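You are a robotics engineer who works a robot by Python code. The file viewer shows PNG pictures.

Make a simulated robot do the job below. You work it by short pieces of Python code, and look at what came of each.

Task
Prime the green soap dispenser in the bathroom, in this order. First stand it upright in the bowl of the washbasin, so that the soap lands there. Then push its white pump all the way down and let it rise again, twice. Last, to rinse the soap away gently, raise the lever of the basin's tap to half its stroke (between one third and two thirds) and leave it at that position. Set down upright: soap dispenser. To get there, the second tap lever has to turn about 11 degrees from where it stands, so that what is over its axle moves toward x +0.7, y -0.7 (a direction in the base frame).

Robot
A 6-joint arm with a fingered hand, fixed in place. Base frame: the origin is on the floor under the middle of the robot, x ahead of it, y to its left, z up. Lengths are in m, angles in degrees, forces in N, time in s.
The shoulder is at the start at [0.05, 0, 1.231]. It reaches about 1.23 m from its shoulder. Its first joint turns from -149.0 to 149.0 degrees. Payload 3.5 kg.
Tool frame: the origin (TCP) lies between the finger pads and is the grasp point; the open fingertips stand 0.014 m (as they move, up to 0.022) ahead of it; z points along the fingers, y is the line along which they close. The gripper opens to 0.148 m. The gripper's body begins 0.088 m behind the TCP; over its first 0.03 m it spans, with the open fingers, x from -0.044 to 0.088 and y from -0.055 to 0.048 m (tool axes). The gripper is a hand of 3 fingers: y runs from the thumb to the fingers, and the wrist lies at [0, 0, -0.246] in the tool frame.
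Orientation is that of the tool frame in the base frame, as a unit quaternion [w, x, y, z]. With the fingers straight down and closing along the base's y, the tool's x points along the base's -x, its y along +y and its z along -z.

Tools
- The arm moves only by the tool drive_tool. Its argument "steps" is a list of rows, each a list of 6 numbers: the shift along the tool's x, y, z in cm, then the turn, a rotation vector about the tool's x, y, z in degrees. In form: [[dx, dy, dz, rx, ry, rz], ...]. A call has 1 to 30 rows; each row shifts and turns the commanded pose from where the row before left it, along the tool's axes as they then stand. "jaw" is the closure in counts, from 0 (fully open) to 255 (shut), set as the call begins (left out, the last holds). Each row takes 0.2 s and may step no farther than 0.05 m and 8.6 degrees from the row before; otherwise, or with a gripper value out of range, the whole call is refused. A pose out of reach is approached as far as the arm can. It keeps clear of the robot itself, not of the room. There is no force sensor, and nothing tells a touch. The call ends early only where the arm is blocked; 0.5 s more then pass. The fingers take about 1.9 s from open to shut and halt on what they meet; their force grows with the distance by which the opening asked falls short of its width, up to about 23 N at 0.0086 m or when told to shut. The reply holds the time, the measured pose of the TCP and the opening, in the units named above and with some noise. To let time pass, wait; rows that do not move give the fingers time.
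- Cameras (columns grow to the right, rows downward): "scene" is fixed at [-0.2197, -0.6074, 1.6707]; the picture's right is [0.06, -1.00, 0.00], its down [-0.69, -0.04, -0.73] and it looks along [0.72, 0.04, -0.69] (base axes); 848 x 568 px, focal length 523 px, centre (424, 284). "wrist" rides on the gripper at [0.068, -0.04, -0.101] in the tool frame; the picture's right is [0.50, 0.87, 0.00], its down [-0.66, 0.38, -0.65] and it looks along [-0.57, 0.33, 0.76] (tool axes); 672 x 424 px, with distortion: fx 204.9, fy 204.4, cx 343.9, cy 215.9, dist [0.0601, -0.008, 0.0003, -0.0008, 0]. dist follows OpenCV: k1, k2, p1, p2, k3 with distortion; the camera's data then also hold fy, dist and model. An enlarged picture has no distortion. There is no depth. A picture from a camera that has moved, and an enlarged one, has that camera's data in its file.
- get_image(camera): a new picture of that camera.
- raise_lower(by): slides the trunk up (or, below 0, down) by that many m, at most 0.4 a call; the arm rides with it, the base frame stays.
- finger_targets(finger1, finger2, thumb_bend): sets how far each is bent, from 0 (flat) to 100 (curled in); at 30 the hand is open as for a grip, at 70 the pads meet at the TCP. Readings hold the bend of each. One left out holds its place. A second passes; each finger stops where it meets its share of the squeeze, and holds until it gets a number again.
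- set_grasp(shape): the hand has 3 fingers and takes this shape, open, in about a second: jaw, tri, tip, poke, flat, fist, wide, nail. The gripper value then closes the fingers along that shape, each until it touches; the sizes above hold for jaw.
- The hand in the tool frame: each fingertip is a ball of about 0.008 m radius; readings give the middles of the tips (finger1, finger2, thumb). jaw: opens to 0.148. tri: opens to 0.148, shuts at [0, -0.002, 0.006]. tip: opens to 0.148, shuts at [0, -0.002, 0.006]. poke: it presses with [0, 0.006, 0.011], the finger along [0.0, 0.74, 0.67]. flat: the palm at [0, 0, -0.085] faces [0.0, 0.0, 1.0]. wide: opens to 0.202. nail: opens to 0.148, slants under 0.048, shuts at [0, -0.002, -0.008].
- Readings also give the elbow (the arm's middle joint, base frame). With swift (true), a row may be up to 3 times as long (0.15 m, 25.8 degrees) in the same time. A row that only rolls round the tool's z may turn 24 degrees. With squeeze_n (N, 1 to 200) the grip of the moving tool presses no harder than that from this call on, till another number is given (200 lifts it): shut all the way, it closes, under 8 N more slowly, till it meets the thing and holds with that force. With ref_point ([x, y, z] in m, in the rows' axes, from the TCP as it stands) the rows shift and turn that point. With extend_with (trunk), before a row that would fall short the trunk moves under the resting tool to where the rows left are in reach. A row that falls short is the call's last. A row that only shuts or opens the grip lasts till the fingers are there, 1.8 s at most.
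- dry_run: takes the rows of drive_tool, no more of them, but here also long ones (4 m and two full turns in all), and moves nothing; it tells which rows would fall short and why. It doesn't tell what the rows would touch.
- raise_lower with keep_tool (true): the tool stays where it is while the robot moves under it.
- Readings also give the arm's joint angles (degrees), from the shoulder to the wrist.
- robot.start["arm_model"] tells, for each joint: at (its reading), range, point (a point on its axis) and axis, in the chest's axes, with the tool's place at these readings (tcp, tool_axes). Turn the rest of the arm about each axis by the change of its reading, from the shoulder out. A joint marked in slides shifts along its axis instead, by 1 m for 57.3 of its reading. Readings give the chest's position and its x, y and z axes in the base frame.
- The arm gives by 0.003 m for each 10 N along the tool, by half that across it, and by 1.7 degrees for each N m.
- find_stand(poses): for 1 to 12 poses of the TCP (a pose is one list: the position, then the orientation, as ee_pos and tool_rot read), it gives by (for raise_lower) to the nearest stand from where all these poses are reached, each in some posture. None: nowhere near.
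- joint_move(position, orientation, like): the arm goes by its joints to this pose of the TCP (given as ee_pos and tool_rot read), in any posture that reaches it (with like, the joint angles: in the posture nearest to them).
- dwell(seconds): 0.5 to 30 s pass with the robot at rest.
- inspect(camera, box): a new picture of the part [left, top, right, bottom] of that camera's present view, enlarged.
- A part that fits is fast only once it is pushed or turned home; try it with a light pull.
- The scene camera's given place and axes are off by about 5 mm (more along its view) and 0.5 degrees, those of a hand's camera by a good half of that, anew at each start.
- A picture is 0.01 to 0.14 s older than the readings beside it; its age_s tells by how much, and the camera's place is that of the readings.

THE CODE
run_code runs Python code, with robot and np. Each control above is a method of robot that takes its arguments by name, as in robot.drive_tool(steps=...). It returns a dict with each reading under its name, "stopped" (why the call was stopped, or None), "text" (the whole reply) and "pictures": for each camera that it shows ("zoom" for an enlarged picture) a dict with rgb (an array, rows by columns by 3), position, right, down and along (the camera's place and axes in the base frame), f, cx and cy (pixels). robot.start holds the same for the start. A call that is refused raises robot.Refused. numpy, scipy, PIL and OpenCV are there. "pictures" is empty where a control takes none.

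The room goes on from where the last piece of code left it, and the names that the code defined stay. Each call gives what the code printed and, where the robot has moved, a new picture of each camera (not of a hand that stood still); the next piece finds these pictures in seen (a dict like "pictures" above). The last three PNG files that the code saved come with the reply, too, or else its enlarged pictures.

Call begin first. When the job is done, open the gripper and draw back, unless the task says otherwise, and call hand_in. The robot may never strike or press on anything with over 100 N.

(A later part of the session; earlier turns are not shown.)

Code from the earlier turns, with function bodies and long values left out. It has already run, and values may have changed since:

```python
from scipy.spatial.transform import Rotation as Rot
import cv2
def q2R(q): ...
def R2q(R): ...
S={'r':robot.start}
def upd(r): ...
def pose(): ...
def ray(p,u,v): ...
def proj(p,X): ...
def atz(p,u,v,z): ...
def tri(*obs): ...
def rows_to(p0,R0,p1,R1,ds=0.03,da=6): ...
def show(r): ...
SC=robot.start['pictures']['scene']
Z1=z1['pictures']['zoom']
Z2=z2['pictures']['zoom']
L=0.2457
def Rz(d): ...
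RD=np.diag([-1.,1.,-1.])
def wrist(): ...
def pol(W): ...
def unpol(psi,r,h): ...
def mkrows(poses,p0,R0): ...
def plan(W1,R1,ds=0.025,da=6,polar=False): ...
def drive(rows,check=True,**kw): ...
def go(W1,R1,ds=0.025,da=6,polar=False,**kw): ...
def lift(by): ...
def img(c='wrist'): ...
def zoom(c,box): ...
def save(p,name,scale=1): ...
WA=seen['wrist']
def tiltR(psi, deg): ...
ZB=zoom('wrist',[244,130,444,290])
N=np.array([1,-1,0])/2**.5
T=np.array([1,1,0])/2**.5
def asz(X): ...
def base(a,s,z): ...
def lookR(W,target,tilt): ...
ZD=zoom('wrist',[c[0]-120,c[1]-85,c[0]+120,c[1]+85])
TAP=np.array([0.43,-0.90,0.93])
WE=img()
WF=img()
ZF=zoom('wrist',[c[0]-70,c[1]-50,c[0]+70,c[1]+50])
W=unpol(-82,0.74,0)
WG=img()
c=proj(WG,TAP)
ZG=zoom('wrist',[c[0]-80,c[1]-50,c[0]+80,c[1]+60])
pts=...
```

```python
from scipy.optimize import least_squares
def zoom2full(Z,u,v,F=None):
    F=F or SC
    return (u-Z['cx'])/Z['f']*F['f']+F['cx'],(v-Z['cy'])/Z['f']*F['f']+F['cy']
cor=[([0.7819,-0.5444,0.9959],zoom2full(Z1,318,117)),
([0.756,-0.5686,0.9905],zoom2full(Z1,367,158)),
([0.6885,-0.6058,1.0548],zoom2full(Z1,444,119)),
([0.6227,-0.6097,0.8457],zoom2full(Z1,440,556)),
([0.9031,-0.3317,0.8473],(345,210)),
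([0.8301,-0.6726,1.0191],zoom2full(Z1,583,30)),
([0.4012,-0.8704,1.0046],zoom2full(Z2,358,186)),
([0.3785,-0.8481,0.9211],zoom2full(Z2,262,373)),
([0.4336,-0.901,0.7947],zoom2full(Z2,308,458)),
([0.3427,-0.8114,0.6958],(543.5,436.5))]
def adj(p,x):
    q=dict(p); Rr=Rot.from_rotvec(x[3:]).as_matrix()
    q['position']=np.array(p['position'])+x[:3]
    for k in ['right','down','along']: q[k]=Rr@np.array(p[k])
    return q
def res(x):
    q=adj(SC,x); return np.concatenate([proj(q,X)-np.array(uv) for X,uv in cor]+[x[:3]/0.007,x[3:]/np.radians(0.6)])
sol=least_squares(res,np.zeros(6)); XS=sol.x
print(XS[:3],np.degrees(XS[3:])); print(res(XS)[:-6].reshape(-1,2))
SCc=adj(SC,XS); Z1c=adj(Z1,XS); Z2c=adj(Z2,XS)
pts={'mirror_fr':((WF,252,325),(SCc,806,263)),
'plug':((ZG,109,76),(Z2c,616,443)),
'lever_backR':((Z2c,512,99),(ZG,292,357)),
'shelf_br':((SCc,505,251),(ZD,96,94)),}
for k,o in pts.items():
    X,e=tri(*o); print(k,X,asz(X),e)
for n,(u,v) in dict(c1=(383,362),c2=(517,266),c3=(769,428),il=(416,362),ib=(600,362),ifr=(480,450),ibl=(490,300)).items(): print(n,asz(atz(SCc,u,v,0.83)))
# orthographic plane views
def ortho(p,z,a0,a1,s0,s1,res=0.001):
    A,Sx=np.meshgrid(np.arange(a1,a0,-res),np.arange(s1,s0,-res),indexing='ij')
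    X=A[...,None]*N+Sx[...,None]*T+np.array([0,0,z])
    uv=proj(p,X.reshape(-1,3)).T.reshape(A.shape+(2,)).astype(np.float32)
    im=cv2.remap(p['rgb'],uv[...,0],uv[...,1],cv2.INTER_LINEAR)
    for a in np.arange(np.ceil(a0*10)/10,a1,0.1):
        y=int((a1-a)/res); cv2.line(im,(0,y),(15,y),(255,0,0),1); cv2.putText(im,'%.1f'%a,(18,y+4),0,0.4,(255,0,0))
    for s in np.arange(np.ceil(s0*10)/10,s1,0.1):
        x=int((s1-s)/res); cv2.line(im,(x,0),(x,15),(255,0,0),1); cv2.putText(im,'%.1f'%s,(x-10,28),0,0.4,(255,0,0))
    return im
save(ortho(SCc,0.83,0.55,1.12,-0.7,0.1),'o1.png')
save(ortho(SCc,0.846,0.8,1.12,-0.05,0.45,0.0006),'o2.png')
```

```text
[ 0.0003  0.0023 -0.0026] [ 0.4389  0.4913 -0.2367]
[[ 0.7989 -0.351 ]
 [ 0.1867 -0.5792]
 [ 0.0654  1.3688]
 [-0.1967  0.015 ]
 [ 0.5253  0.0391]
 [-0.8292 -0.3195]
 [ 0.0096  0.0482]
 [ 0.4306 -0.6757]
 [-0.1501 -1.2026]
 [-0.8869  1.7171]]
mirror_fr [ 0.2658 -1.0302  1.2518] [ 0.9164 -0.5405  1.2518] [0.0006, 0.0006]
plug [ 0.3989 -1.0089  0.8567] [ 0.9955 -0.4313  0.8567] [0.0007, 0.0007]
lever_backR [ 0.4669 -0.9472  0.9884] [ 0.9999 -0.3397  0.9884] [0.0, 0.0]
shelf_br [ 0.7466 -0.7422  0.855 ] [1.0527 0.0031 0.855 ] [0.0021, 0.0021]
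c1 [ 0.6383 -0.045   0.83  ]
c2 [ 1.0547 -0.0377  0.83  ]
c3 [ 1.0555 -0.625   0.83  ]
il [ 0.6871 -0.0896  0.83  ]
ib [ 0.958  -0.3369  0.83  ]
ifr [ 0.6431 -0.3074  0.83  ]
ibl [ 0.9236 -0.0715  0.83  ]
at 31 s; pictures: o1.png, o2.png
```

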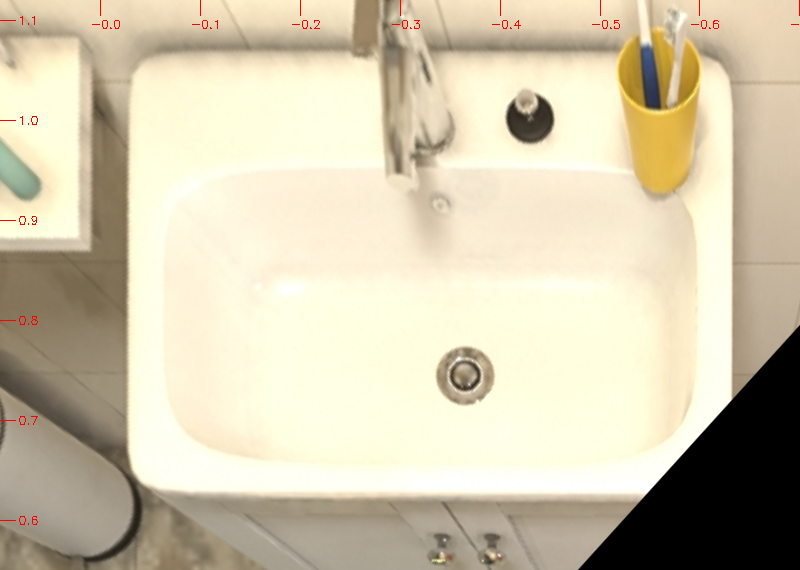

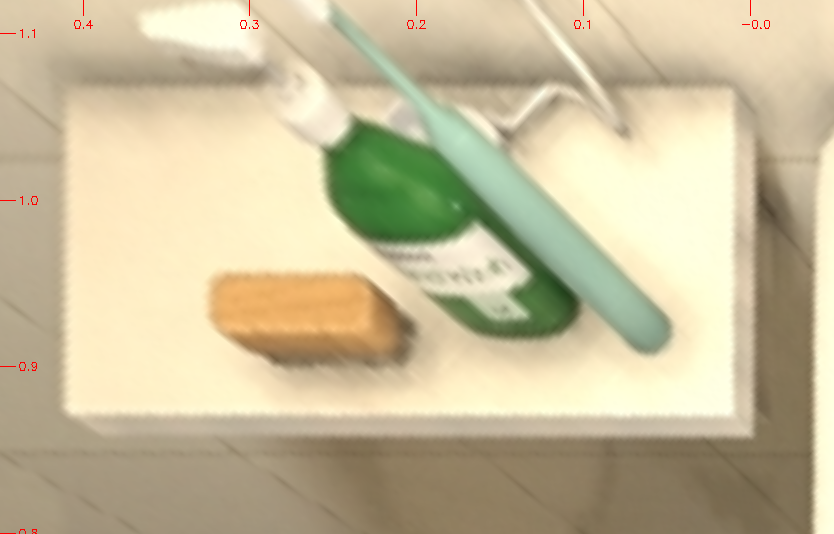

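```python
def onplane(p,u,v,X0,n):
    o,d=ray(p,u,v); return o+d*((X0-o)@n)/(d@n)
AX=np.array([0.756,-0.5686,0.98])
def onaxis(p,u,v,AX):
    n=AX-p['position']; n[2]=0; n/=np.linalg.norm(n)
    X=onplane(p,u,v,AX,n); t=np.array([-n[1],n[0],0])
    return round(float((X-AX)@t),4),round(float(X[2]),4)
for n,(u,v) in dict(collar_bl=(290,180),collar_br=(345,180),collar_tl=(289,203),collar_tr=(344,204),neck_l=(296,165),neck_r=(340,165),head_top=(317,263),head_back=(296,255),head_front=(387,255),body_l=(251,100),body_r=(385,100)).items():
    print(n,onaxis(ZB,u,v,AX))
for n,(u,v) in dict(collar_tl=(336,176),collar_tr=(397,176),collar_bl=(337,197),collar_br=(397,197),head_top=(368,112)).items():
    print('sc',n,onaxis(Z1c,u,v,AX))
r=go(unpol(-60,0.68,0),Rz(-90)@RD,polar=True)
r=go(unpol(-39,0.68,0),Rz(-147.5)@RD,polar=True,jaw=130)
print(r['text'] if r else '')
Zh=zoom('scene',[270,170,420,320])
```

```text
collar_bl (-0.0138, 0.9673)
collar_br (0.0166, 0.9671)
collar_tl (-0.0142, 0.9806)
collar_tr (0.0159, 0.981)
neck_l (-0.0107, 0.9585)
neck_r (0.0138, 0.9583)
head_top (0.0012, 1.0138)
head_back (-0.01, 1.0095)
head_front (0.0387, 1.0093)
body_l (-0.0369, 0.9192)
body_r (0.0402, 0.918)
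sc collar_tl (0.0157, 0.9782)
sc collar_tr (-0.0146, 0.9783)
sc collar_bl (0.0153, 0.9655)
sc collar_br (-0.0148, 0.9656)
sc head_top (-0.0001, 1.016)
DRY: would fall short: row 14 (row 14: the arm can't take that pose from this posture; short by 0.014 m and 2.0 degrees; no clear posture reaches the last pose from here; with extend_with the robot looks for a place from which the rows are in reach)
fingertips at the last pose, as now bent (base frame): [[0.432, -0.52, 0.981], [0.432, -0.662, 0.98], [0.309, -0.59, 0.981]]
DRY: would fall short: row 14, 28 (row 14: the arm can't take that pose from this posture; short by 0.016 m and 3.0 degrees; no clear posture reaches the last pose from here; with extend_with the robot looks for a place from which the rows are in reach)
fingertips at the last pose, as now bent (base frame): [[0.661, -0.426, 0.982], [0.541, -0.502, 0.981], [0.535, -0.36, 0.981]]
at 31 s; pictures: scene, wrist, 059_zoom.png
```

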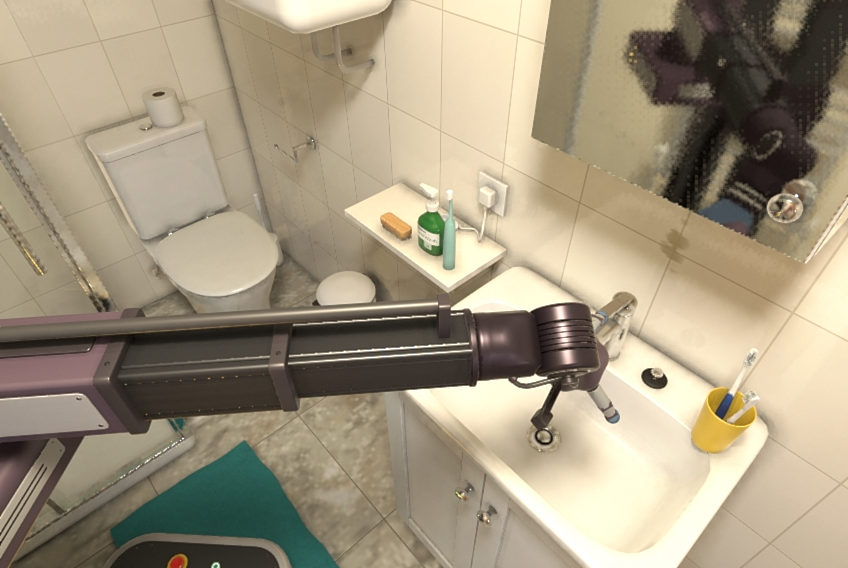

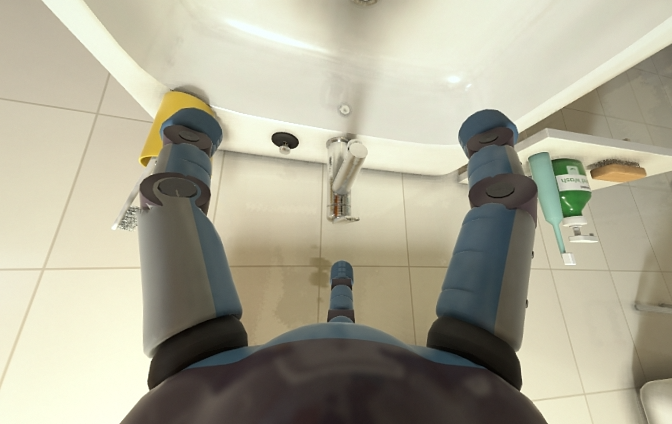

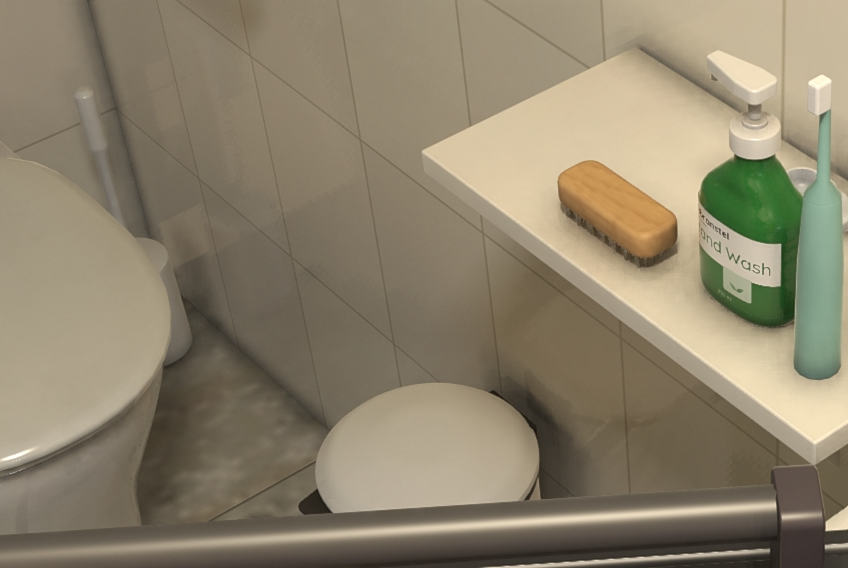

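```python
import re,ast
def tips_after(row):
    t=robot.dry_run(steps=[row])['text']
    m=re.search(r'base frame\): (\[\[.*?\]\])',t); return np.array(ast.literal_eval(m.group(1)))
def cmd_pose():
    t0=tips_after([0,0,0,0,0,0]); 
    cols=[]
    for i in range(3):
        row=[0]*6; row[i]=350
        cols.append((tips_after(row)-t0).mean(0)/3.5)
    U,_,Vt=np.linalg.svd(np.array(cols).T); R=U@Vt
    ft=np.array(S['r']['fingertips'])
    return (t0-ft@R.T).mean(0),R
pc,Rc=cmd_pose(); p,R=pose()
print(pc,p,np.degrees(Rot.from_matrix(Rc@R.T).as_rotvec()),pc-L*Rc[:,2],wrist())
```

```text
Traceback (most recent call last):
  File "code14", line 15, in <module>
    pc,Rc=cmd_pose(); p,R=pose()
          ~~~~~~~~^^
  File "code14", line 11, in cmd_pose
    cols.append((tips_after(row)-t0).mean(0)/3.5)
                 ~~~~~~~~~~^^^^^
  File "code14", line 4, in tips_after
    t=robot.dry_run(steps=[row])['text']
      ~~~~~~~~~~~~~^^^^^^^^^^^^^
Refused: 350 is not a number from -150 to 150
at 31 s; pictures: scene, wrist
```

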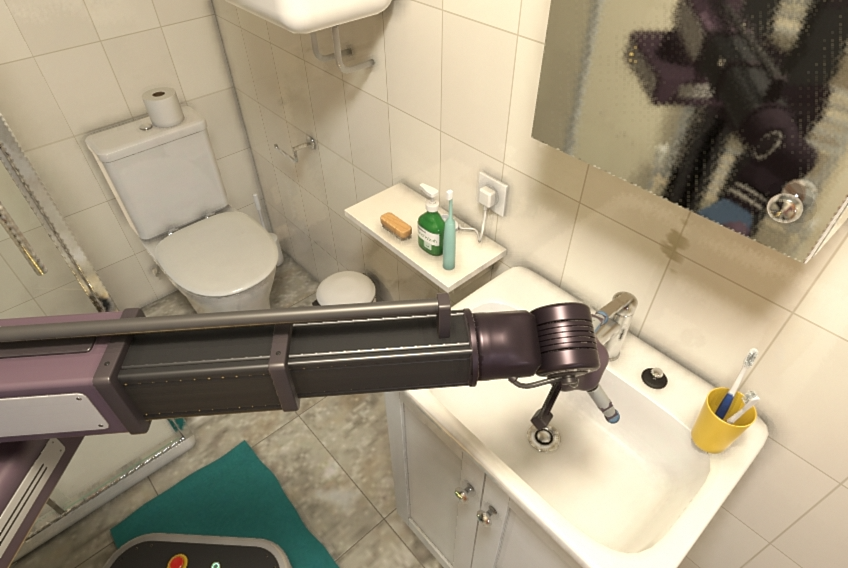

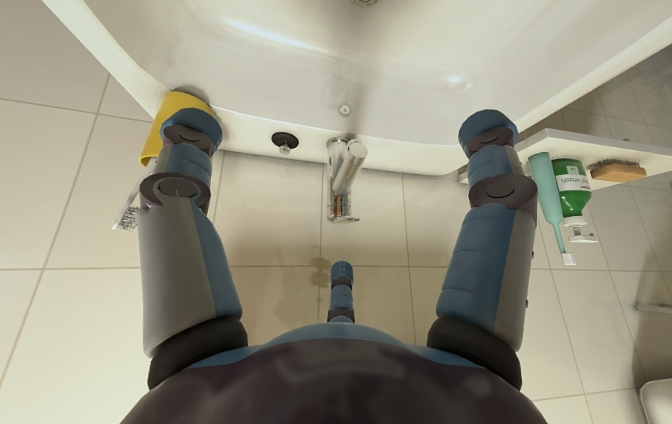

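```python
def cmd_pose():
    t0=tips_after([0,0,0,0,0,0]); 
    cols=[]
    for i in range(3):
        row=[0]*6; row[i]=150
        cols.append((tips_after(row)-t0).mean(0)/1.5)
    U,_,Vt=np.linalg.svd(np.array(cols).T); R=U@Vt
    ft=np.array(S['r']['fingertips'])
    return (t0-ft@R.T).mean(0),R
pc,Rc=cmd_pose(); p,R=pose()
print(pc,p,np.degrees(Rot.from_matrix(Rc@R.T).as_rotvec()),pc-L*Rc[:,2],wrist())
```

```text
[ 0.2736 -0.8063  1.031 ] [ 0.273  -0.8044  1.0295] [ 0.0714 -0.0216 -0.06  ] [ 0.1535 -0.7331  1.2326] [ 0.153  -0.7312  1.231 ]
at 31 s; pictures: scene, wrist
```

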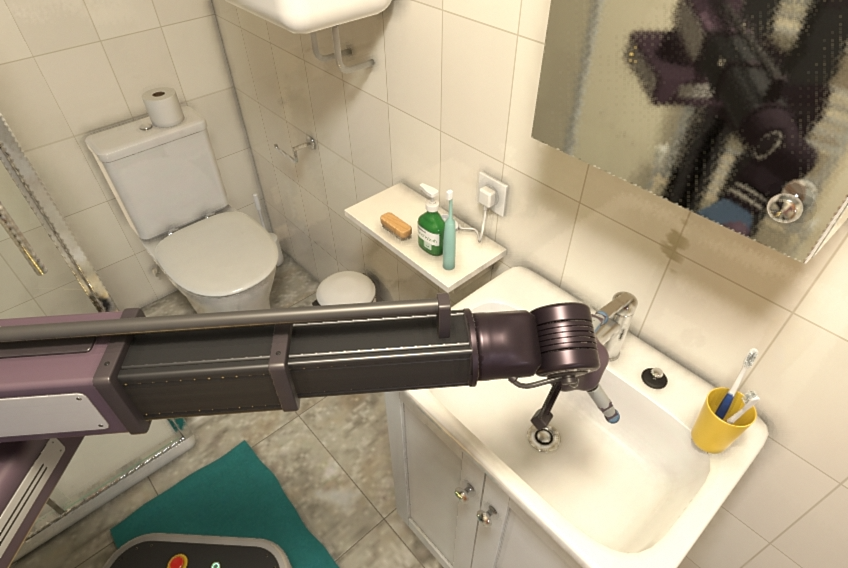

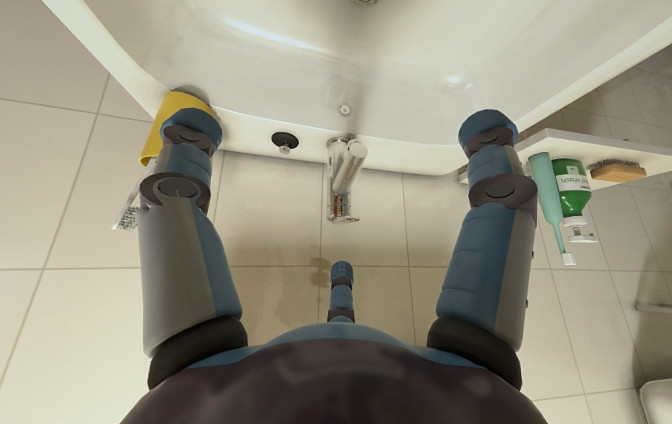

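```python
def plan(W1,R1,ds=0.025,da=6,polar=False,dh=0.0,cp=None):
    p0,R0=cp or cmd_pose(); W0=p0-L*R0[:,2]; h=S['r']['chest position'][2]+dh
    W0[2]=h; W1=np.array([W1[0],W1[1],h])
    rv=Rot.from_matrix(R0.T@R1).as_rotvec(); ang=np.linalg.norm(rv)
    tilt=np.arccos(np.clip(R0[:,2]@R1[:,2],-1,1))
    n=int(max(1,np.ceil((np.linalg.norm(W1-W0)*(1.1 if polar else 1)+L*tilt)/ds),np.ceil(np.degrees(ang)/da)))
    ps=[]
    a0,r0=pol(W0);a1,r1=pol(W1)
    for i in range(1,n+1):
        t=i/n; R=R0@Rot.from_rotvec(rv*t).as_matrix()
        W=unpol(a0+(a1-a0)*t,r0+(r1-r0)*t,h) if polar else W0+(W1-W0)*t
        ps.append((W+L*R[:,2],R))
    return mkrows(ps,p0,R0)
cp=cmd_pose()
for dh in [-0.003,-0.002,-0.001,0,0.001,0.002,0.003]:
    rows=plan(unpol(-60,0.68,0),Rz(-90)@RD,polar=True,dh=dh,cp=cp)
    print(dh,len(rows),robot.dry_run(steps=rows)['text'][:130])
```

```text
-0.003 19 would fall short: row 4 (row 4: the arm can't take that pose from this posture; short by 0.013 m and 2.0 degrees; no clear posture
-0.002 19 every row is in reach
fingertips at the last pose, as now bent (base frame): [[0.431, -0.517, 0.976], [0.431, -0.659, 0.976], [0.3
-0.001 19 every row is in reach
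fingertips at the last pose, as now bent (base frame): [[0.431, -0.517, 0.977], [0.431, -0.659, 0.977], [0.3
0 19 every row is in reach
fingertips at the last pose, as now bent (base frame): [[0.431, -0.517, 0.978], [0.431, -0.659, 0.978], [0.3
0.001 19 every row is in reach
fingertips at the last pose, as now bent (base frame): [[0.431, -0.517, 0.979], [0.431, -0.659, 0.979], [0.3
0.002 19 would fall short: row 14 (row 14: the arm can't take that pose from this posture; short by 0.007 m and 1.0 degrees; no clear postu
0.003 19 would fall short: row 1 (row 1: the arm can't take that pose from this posture; short by 0.011 m and 3.0 degrees; no clear posture
at 31 s; pictures: scene, wrist
```

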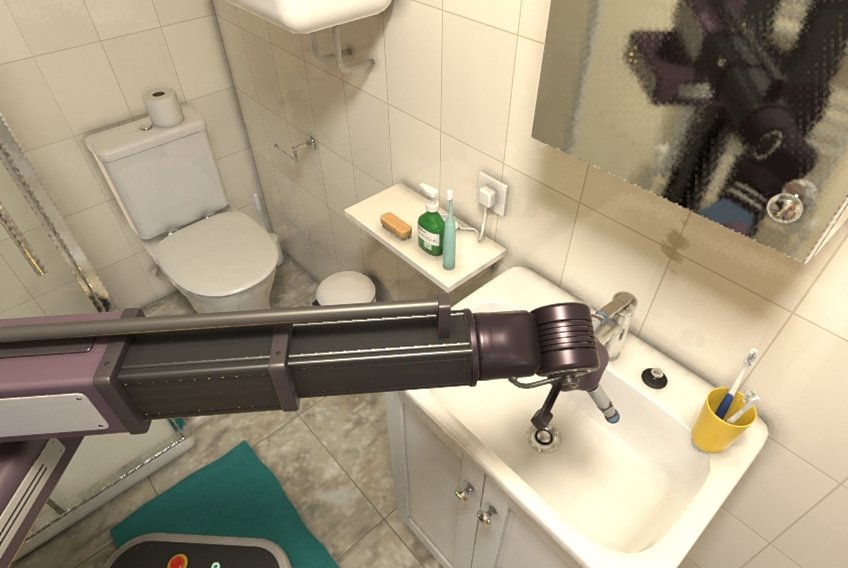

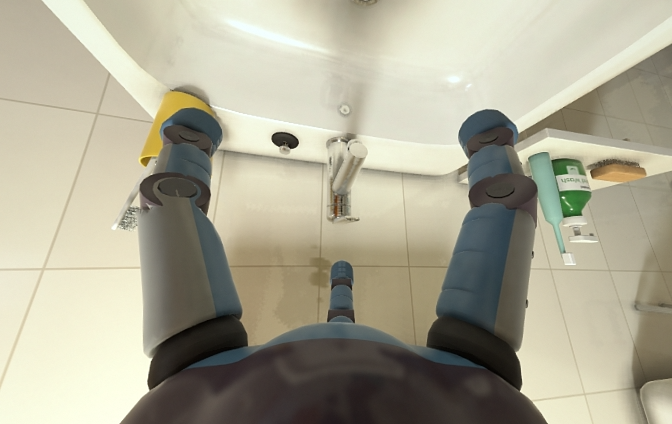

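```python
r=go(unpol(-60,0.68,0),Rz(-90)@RD,polar=True)
r=go(unpol(-39,0.68,0),Rz(-147.5)@RD,polar=True,jaw=150)
print(r['text'] if r else '')
Zh=zoom('scene',[280,150,430,300])
```

```text
{'clock': 35.4, 'ee_pos': [0.3914, -0.5877, 0.9864], 'tool_rot': [-0.001, 0.708, 0.706, -0.001], 'opening': 0.1478, 'joint angles': [59.8, 0.0, 6.1, 7.7, -0.1, -90.1, -59.8], 'chest position': [0.0003, -0.0015, 1.2308], 'stopped': None}
{'clock': 38.1, 'ee_pos': [0.5796, -0.4284, 0.9854], 'tool_rot': [-0.002, 0.96, 0.281, 0.0], 'opening': 0.0597, 'joint angles': [39.0, 0.0, 6.2, 7.6, 0.1, -90.2, 18.5], 'chest position': [0.0002, -0.0015, 1.2308], 'stopped': None}
clock: 38.1
ee_pos: [0.5796, -0.4284, 0.9854]
tool_rot: [-0.002, 0.96, 0.281, 0.0]
opening: 0.0597
shape: jaw
bend: [54.0, 54.0, 54.0]
fingertips: [[0.0335, 0.0184, 0.0066], [-0.0328, 0.0188, 0.0057], [-0.0001, -0.0382, 0.0062]]
joint angles: [39.0, 0.0, 6.2, 7.6, 0.1, -90.2, 18.5]
elbow: [0.5011, -0.3624, 1.2281]
joints allow a turn about the tool's z of: [150.0, -190.0]
trunk travel left (down, up): [-0.746, 0.224]
chest position: [0.0002, -0.0015, 1.2308]
chest axes: [[1.0, 0.0, 0.0001], [0.0, 1.0, 0.0001], [-0.0001, -0.0001, 1.0]]
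at 38 s; pictures: scene, wrist, 092_zoom.png
```

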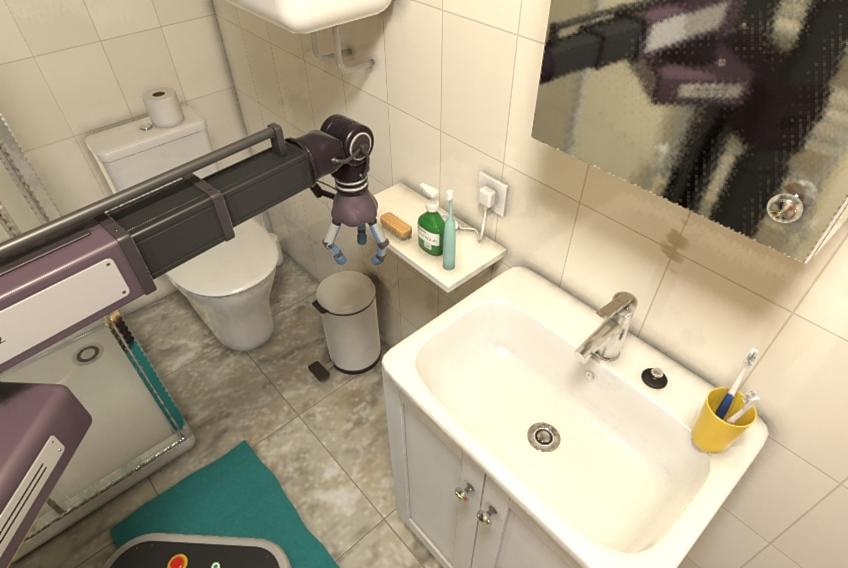

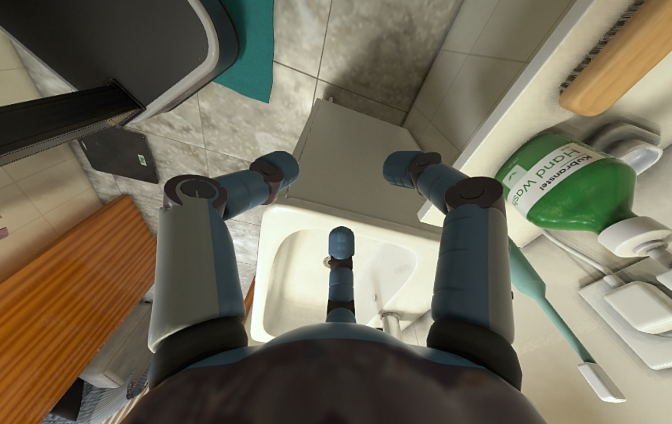

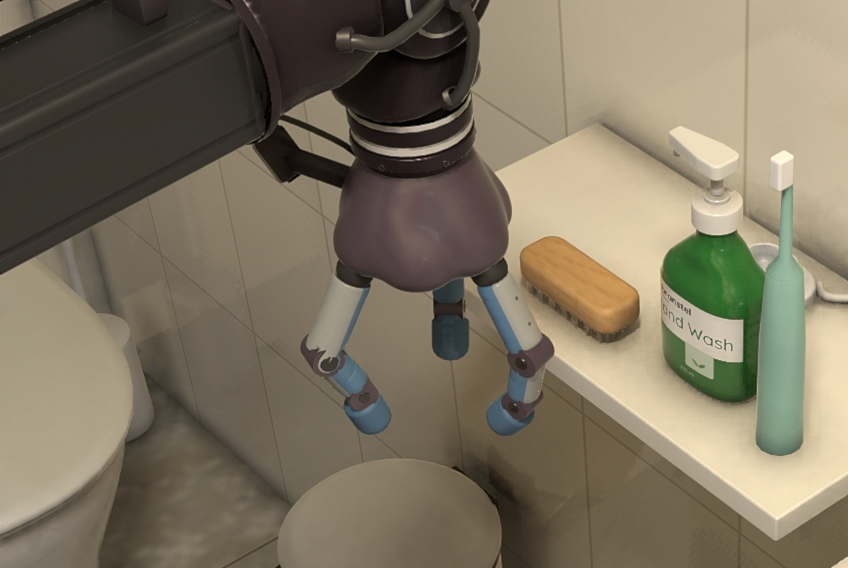

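```python
lift(0.115)
RG=Rz(-147.5)@RD
AX=np.array([0.7563,-0.5683,0.98])
r=go(AX,RG,ds=0.02)
upd(robot.dwell(seconds=0.5))
WH=img(); c=proj(WH,AX); ZH=zoom('wrist',[c[0]-90,c[1]-70,c[0]+90,c[1]+70])
Zs=zoom('scene',[360,100,520,280])
print(proj(ZH,[AX[0],AX[1],1.0135]),proj(ZH,[AX[0],AX[1],0.98]))
```

```text
{'clock': 40.0, 'ee_pos': [0.5792, -0.4264, 1.1], 'tool_rot': [-0.002, 0.96, 0.281, 0.001], 'opening': 0.0597, 'joint angles': [39.0, 0.0, 6.2, 7.6, 0.1, -90.1, 18.4], 'chest position': [-0.0005, 0.0004, 1.3459], 'stopped': None}
{'clock': 43.0, 'ee_pos': [0.7577, -0.5672, 1.1011], 'tool_rot': [-0.002, 0.96, 0.281, 0.001], 'opening': 0.0597, 'joint angles': [38.8, 0.0, 12.7, 14.1, 0.1, -90.2, 18.6], 'chest position': [-0.0006, 0.0004, 1.3459], 'stopped': None}
[336.3551 246.166 ] [336.8703 207.0428]
at 44 s; pictures: scene, wrist, 103_zoom.png, 104_zoom.png
```

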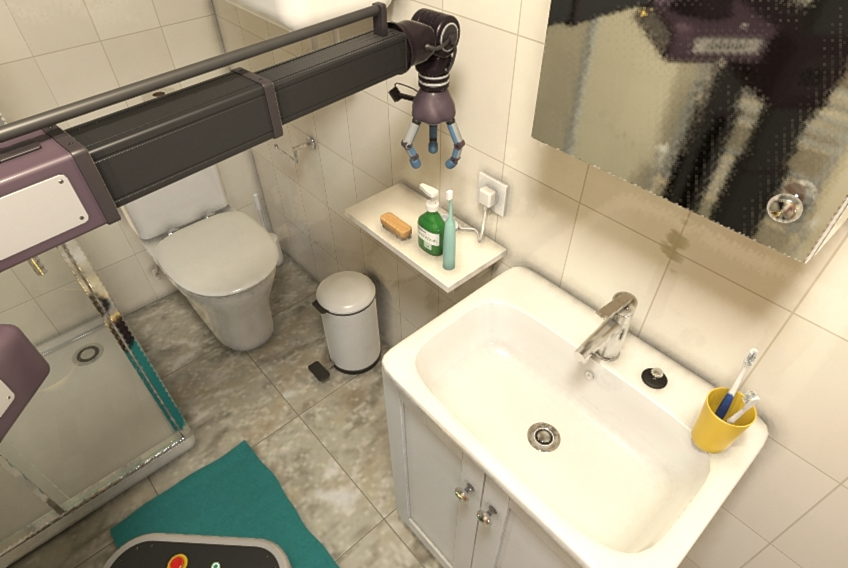

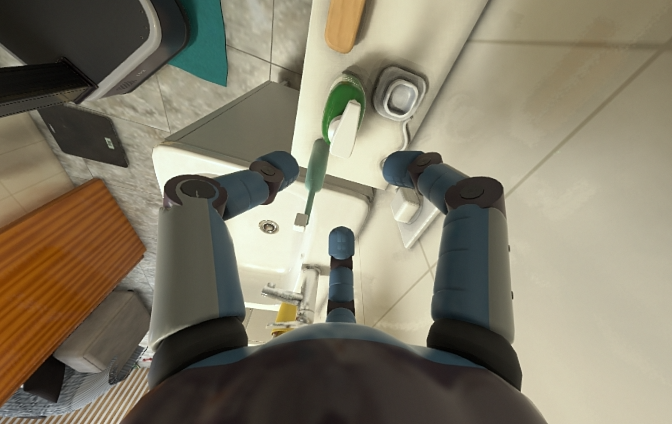

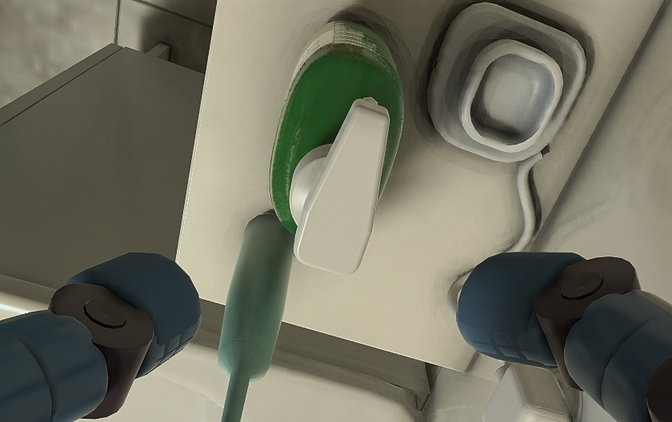

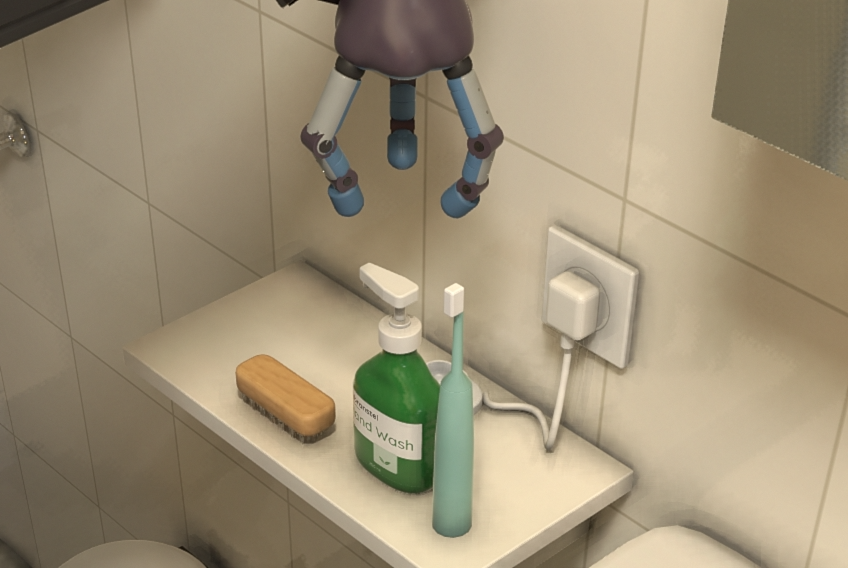

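```python
lift(-0.075)
upd(robot.dwell(seconds=0.5))
WI=img(); c=proj(WI,AX); ZI=zoom('wrist',[c[0]-110,c[1]-70,c[0]+110,c[1]+100])
Zs=zoom('scene',[380,140,500,260])
print(proj(ZI,[AX[0],AX[1],1.0135]),proj(ZI,[AX[0],AX[1],0.98]))
```

```text
{'clock': 44.9, 'ee_pos': [0.7572, -0.5681, 1.0259], 'tool_rot': [-0.002, 0.96, 0.281, 0.001], 'opening': 0.0597, 'joint angles': [38.8, 0.0, 12.7, 14.1, 0.1, -90.1, 18.5], 'chest position': [-0.0004, -0.0005, 1.2715], 'stopped': None}
[336.8579 233.0803] [337.6806 172.0722]
at 45 s; pictures: scene, wrist, 109_zoom.png, 110_zoom.png
```

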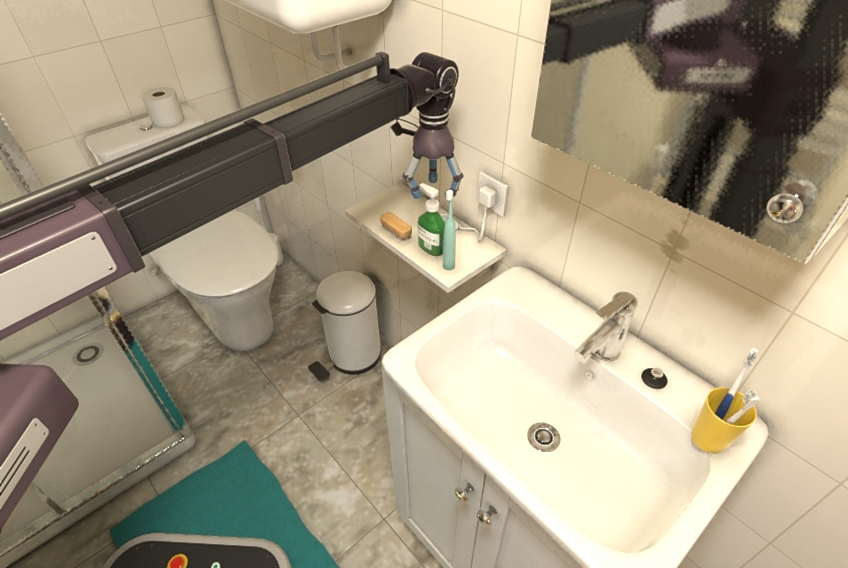

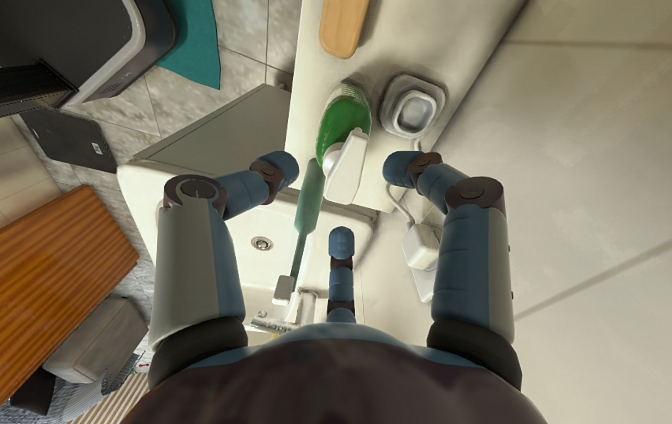

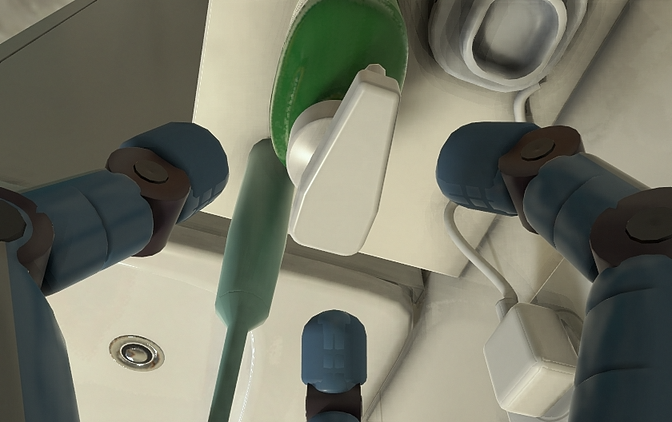

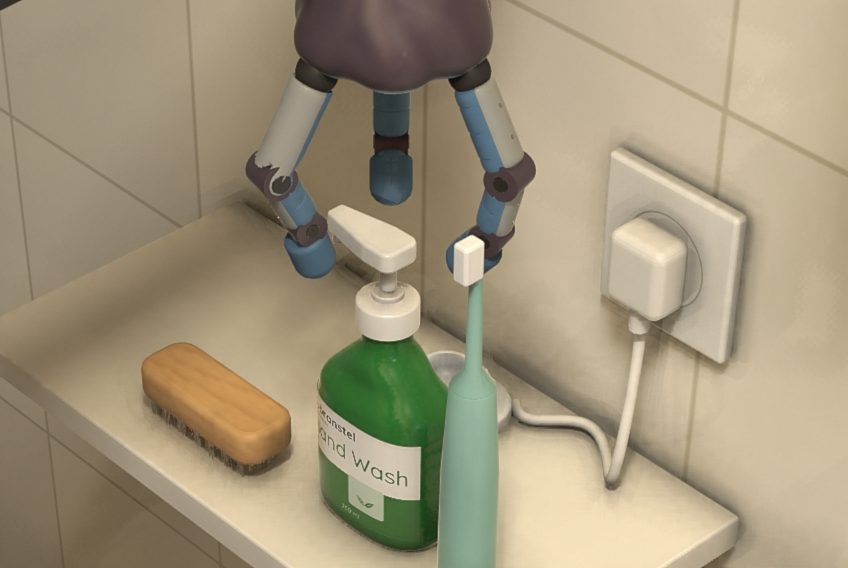

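```python
lift(-0.047)
upd(robot.dwell(seconds=0.5)); show(S['r'])
WI=img(); c=proj(WI,AX); ZI=zoom('wrist',[c[0]-110,c[1]-70,c[0]+110,c[1]+100])
Zs=zoom('scene',[380,150,500,270])
print(proj(ZI,[AX[0],AX[1],1.0135]),proj(ZI,[AX[0],AX[1],0.98]))
```

```text
{'clock': 46.6, 'ee_pos': [0.7556, -0.5687, 0.9776], 'tool_rot': [-0.002, 0.96, 0.281, 0.001], 'opening': 0.0597, 'joint angles': [38.8, 0.0, 12.7, 14.1, 0.1, -90.1, 18.5], 'chest position': [-0.0002, -0.0006, 1.2245], 'stopped': None}
{'clock': 47.1, 'ee_pos': [0.7555, -0.5688, 0.9777], 'tool_rot': [-0.002, 0.96, 0.281, 0.001], 'opening': 0.0597, 'joint angles': [38.8, 0.0, 12.7, 14.1, 0.1, -90.1, 18.5], 'chest position': [-0.0002, -0.0006, 1.2246], 'stopped': None}
[333.8147 280.5124] [335.4635 176.0769]
at 47 s; pictures: scene, wrist, 115_zoom.png, 116_zoom.png
```

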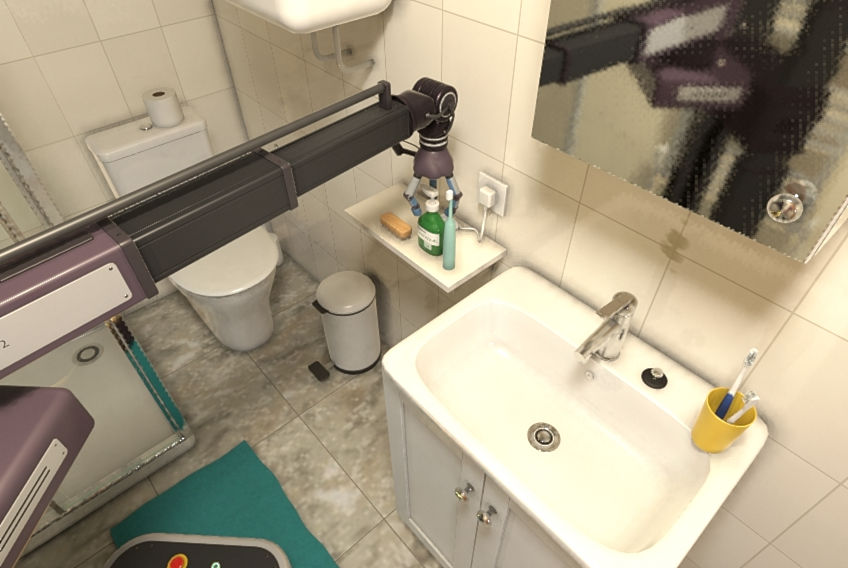

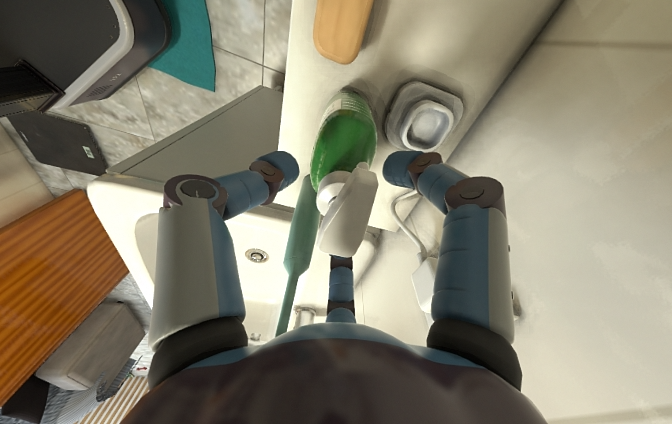

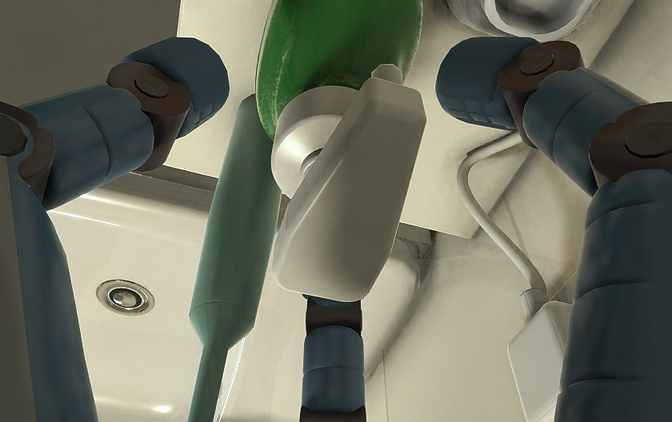

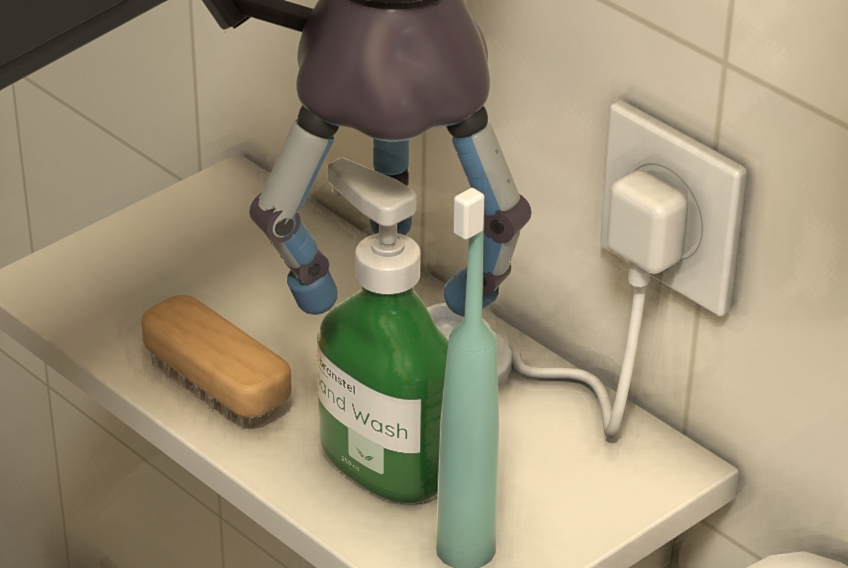

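```python
r=upd(robot.drive_tool(steps=[[0]*6]*3,jaw=180)); show(r)
r=upd(robot.drive_tool(steps=[[0]*6]*6,jaw=255,squeeze_n=20)); print(r['text'])
WI=img(); c=proj(WI,AX); ZI=zoom('wrist',[c[0]-110,c[1]-70,c[0]+110,c[1]+100])
Zs=zoom('scene',[380,150,500,270])
```

```text
{'clock': 48.2, 'ee_pos': [0.7555, -0.5687, 0.9776], 'tool_rot': [-0.002, 0.96, 0.281, 0.001], 'opening': 0.0427, 'joint angles': [38.8, 0.0, 12.7, 14.1, 0.1, -90.1, 18.5], 'chest position': [-0.0002, -0.0006, 1.2245], 'stopped': None}
clock: 50.0
ee_pos: [0.7556, -0.5686, 0.9775]
tool_rot: [-0.002, 0.96, 0.281, 0.001]
opening: 0.0239
shape: jaw
bend: [63.0, 64.0, 63.0]
fingertips: [[0.0179, 0.0108, 0.0061], [-0.0179, 0.01, 0.0059], [0.0008, -0.0205, 0.0056]]
joint angles: [38.8, 0.0, 12.7, 14.1, 0.2, -90.2, 18.5]
elbow: [0.6776, -0.5069, 1.2237]
joints allow a turn about the tool's z of: [150.0, -190.0]
trunk travel left (down, up): [-0.739, 0.231]
chest position: [-0.0001, -0.0006, 1.2245]
chest axes: [[1.0, 0.0, -0.0001], [0.0, 1.0, 0.0001], [0.0001, -0.0001, 1.0]]
at 50 s; pictures: scene, wrist, 121_zoom.png, 122_zoom.png
```

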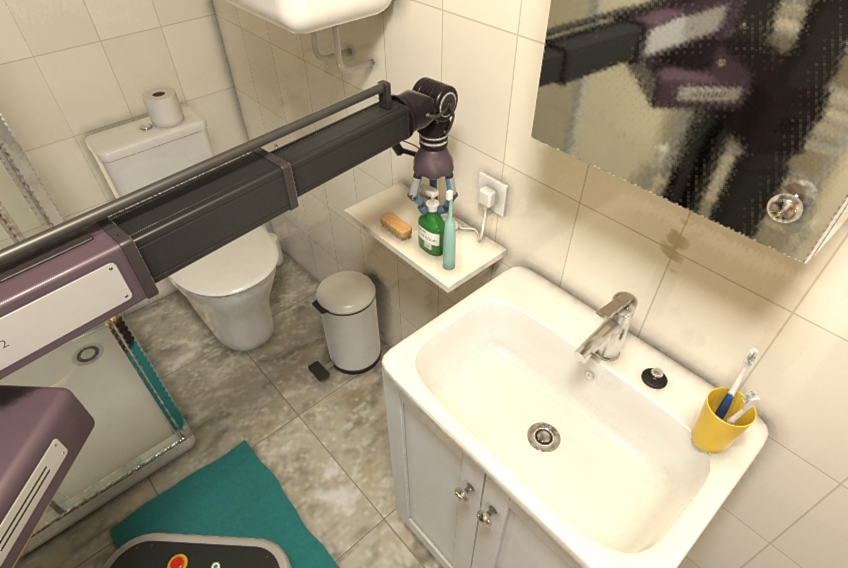

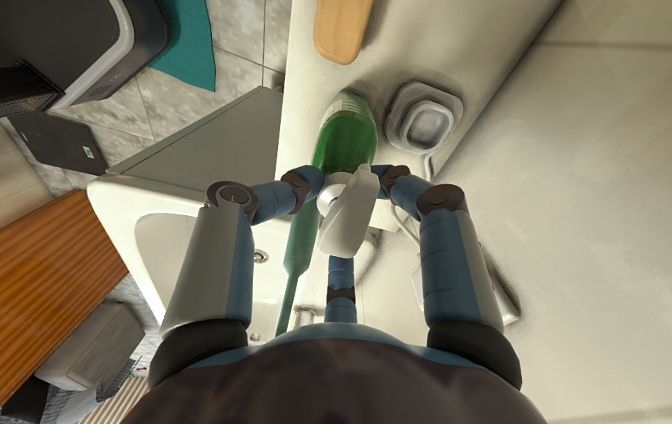

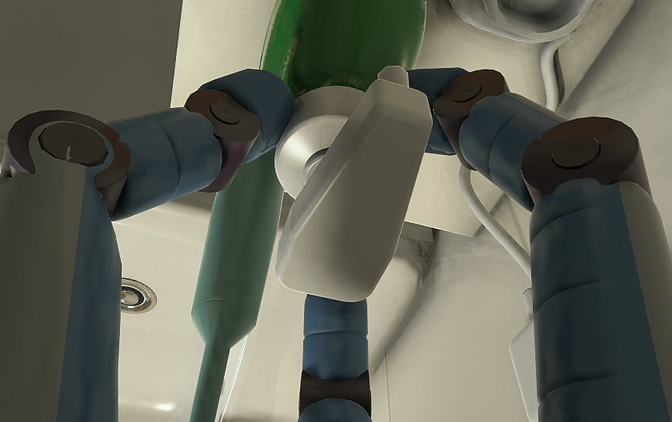

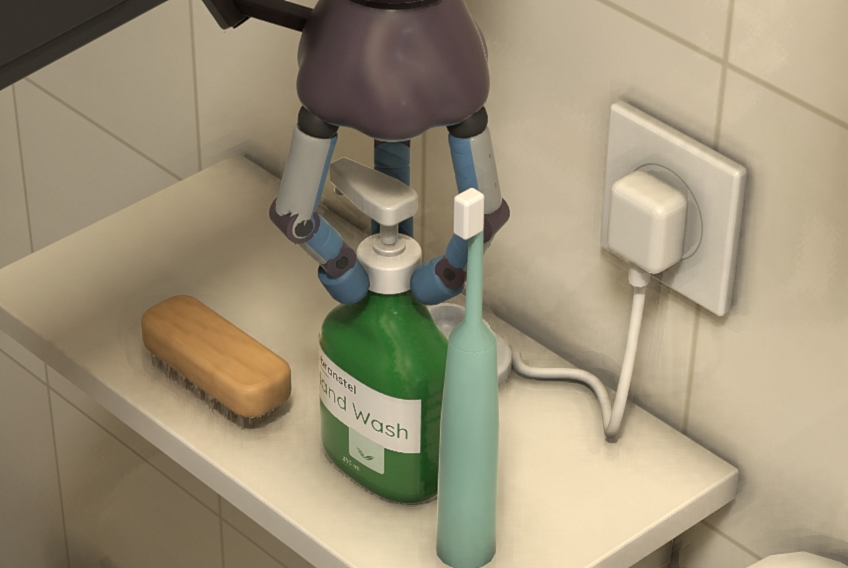

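```python
ZG0=ZI; GZ=0.9776
lift(0.012); lift(0.02)
upd(robot.dwell(seconds=0.5)); print(S['r']['text'])
WI=img(); ZI=zoom('wrist',[c[0]-110,c[1]-70,c[0]+110,c[1]+100])
Zs=zoom('scene',[380,150,500,270])
```

```text
{'clock': 51.0, 'ee_pos': [0.7573, -0.5686, 0.9905], 'tool_rot': [-0.002, 0.96, 0.281, 0.001], 'opening': 0.0244, 'joint angles': [38.8, 0.0, 12.7, 14.1, 0.1, -90.1, 18.5], 'chest position': [0.0011, 0.0014, 1.2368], 'stopped': None}
{'clock': 51.9, 'ee_pos': [0.7578, -0.5679, 1.0104], 'tool_rot': [-0.002, 0.96, 0.281, 0.001], 'opening': 0.0244, 'joint angles': [38.8, 0.0, 12.7, 14.1, 0.1, -90.1, 18.6], 'chest position': [-0.0008, -0.0007, 1.2569], 'stopped': None}
clock: 52.5
ee_pos: [0.7578, -0.568, 1.0104]
tool_rot: [-0.002, 0.96, 0.281, 0.001]
opening: 0.0244
shape: jaw
bend: [63.0, 64.0, 63.0]
fingertips: [[0.0181, 0.0104, 0.0067], [-0.0161, 0.009, 0.0051], [0.0008, -0.0205, 0.0056]]
joint angles: [38.8, 0.0, 12.7, 14.1, 0.1, -90.1, 18.6]
elbow: [0.6808, -0.5041, 1.256]
trunk travel left (down, up): [-0.771, 0.199]
chest position: [-0.0008, -0.0007, 1.2569]
chest axes: [[1.0, 0.0, -0.0002], [0.0, 1.0, 0.0002], [0.0002, -0.0002, 1.0]]
at 52 s; pictures: scene, wrist, 128_zoom.png, 129_zoom.png
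```

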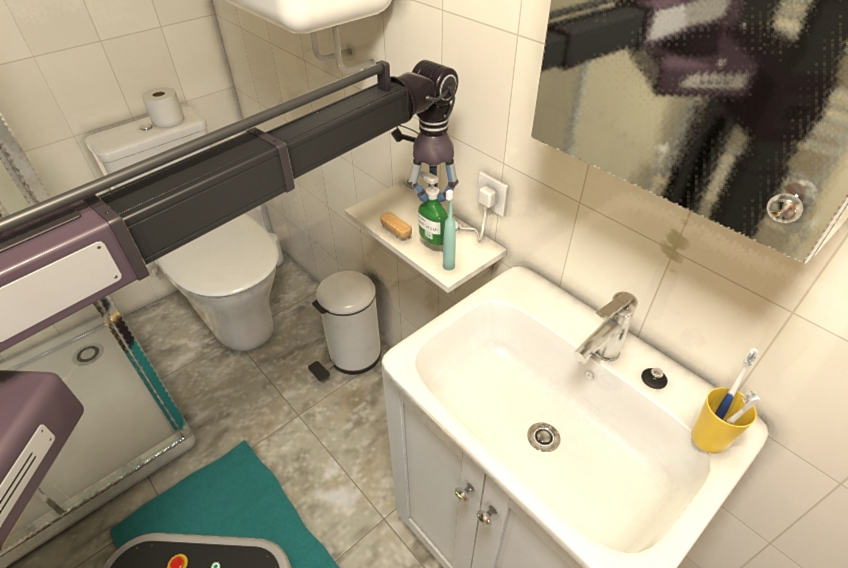

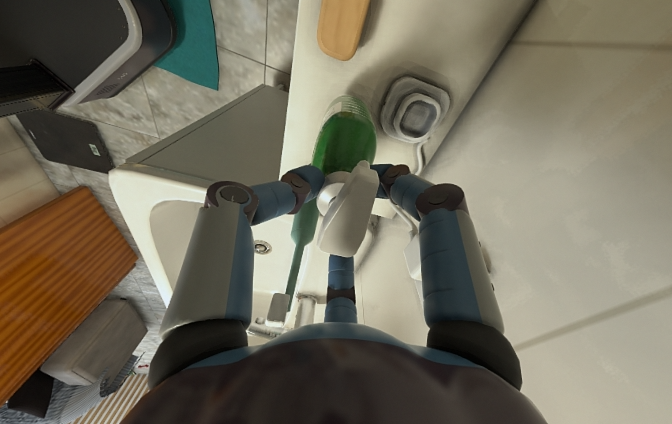

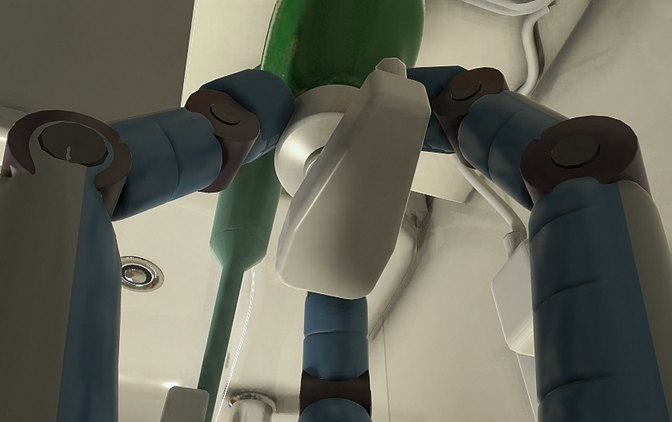

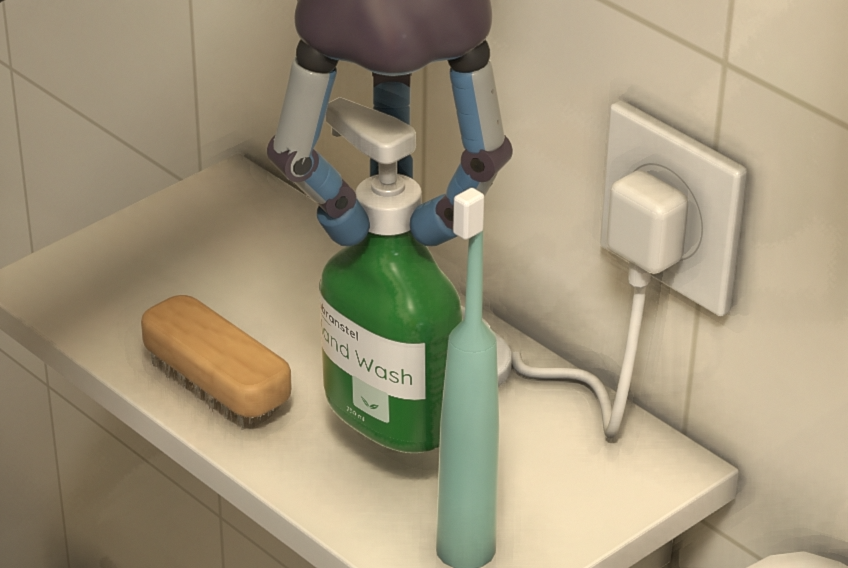

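```python
lift(0.03)
r=go(base(0.937,0.175,0),RG,ds=0.01)
r=go(base(0.76,0.175,0),RG,ds=0.015)
upd(robot.dwell(seconds=0.5))
Zs=zoom('scene',[300,140,500,300])
```

```text
{'clock': 53.5, 'ee_pos': [0.7564, -0.5691, 1.0407], 'tool_rot': [-0.002, 0.96, 0.281, 0.001], 'opening': 0.0244, 'joint angles': [38.8, 0.0, 12.7, 14.1, 0.1, -90.1, 18.5], 'chest position': [0.0013, -0.0007, 1.2869], 'stopped': None}
{'clock': 54.9, 'ee_pos': [0.7855, -0.5391, 1.041], 'tool_rot': [-0.002, 0.96, 0.281, 0.001], 'opening': 0.0244, 'joint angles': [36.2, 0.0, 12.9, 14.2, 0.1, -90.1, 21.1], 'chest position': [0.0013, -0.0007, 1.2867], 'stopped': None}
{'clock': 58.0, 'ee_pos': [0.6609, -0.4132, 1.0408], 'tool_rot': [-0.002, 0.96, 0.281, 0.001], 'opening': 0.0246, 'joint angles': [34.2, 0.0, 7.9, 9.2, 0.1, -90.1, 23.2], 'chest position': [0.0013, -0.0007, 1.2869], 'stopped': None}
at 58 s; pictures: scene, wrist, 145_zoom.png
```

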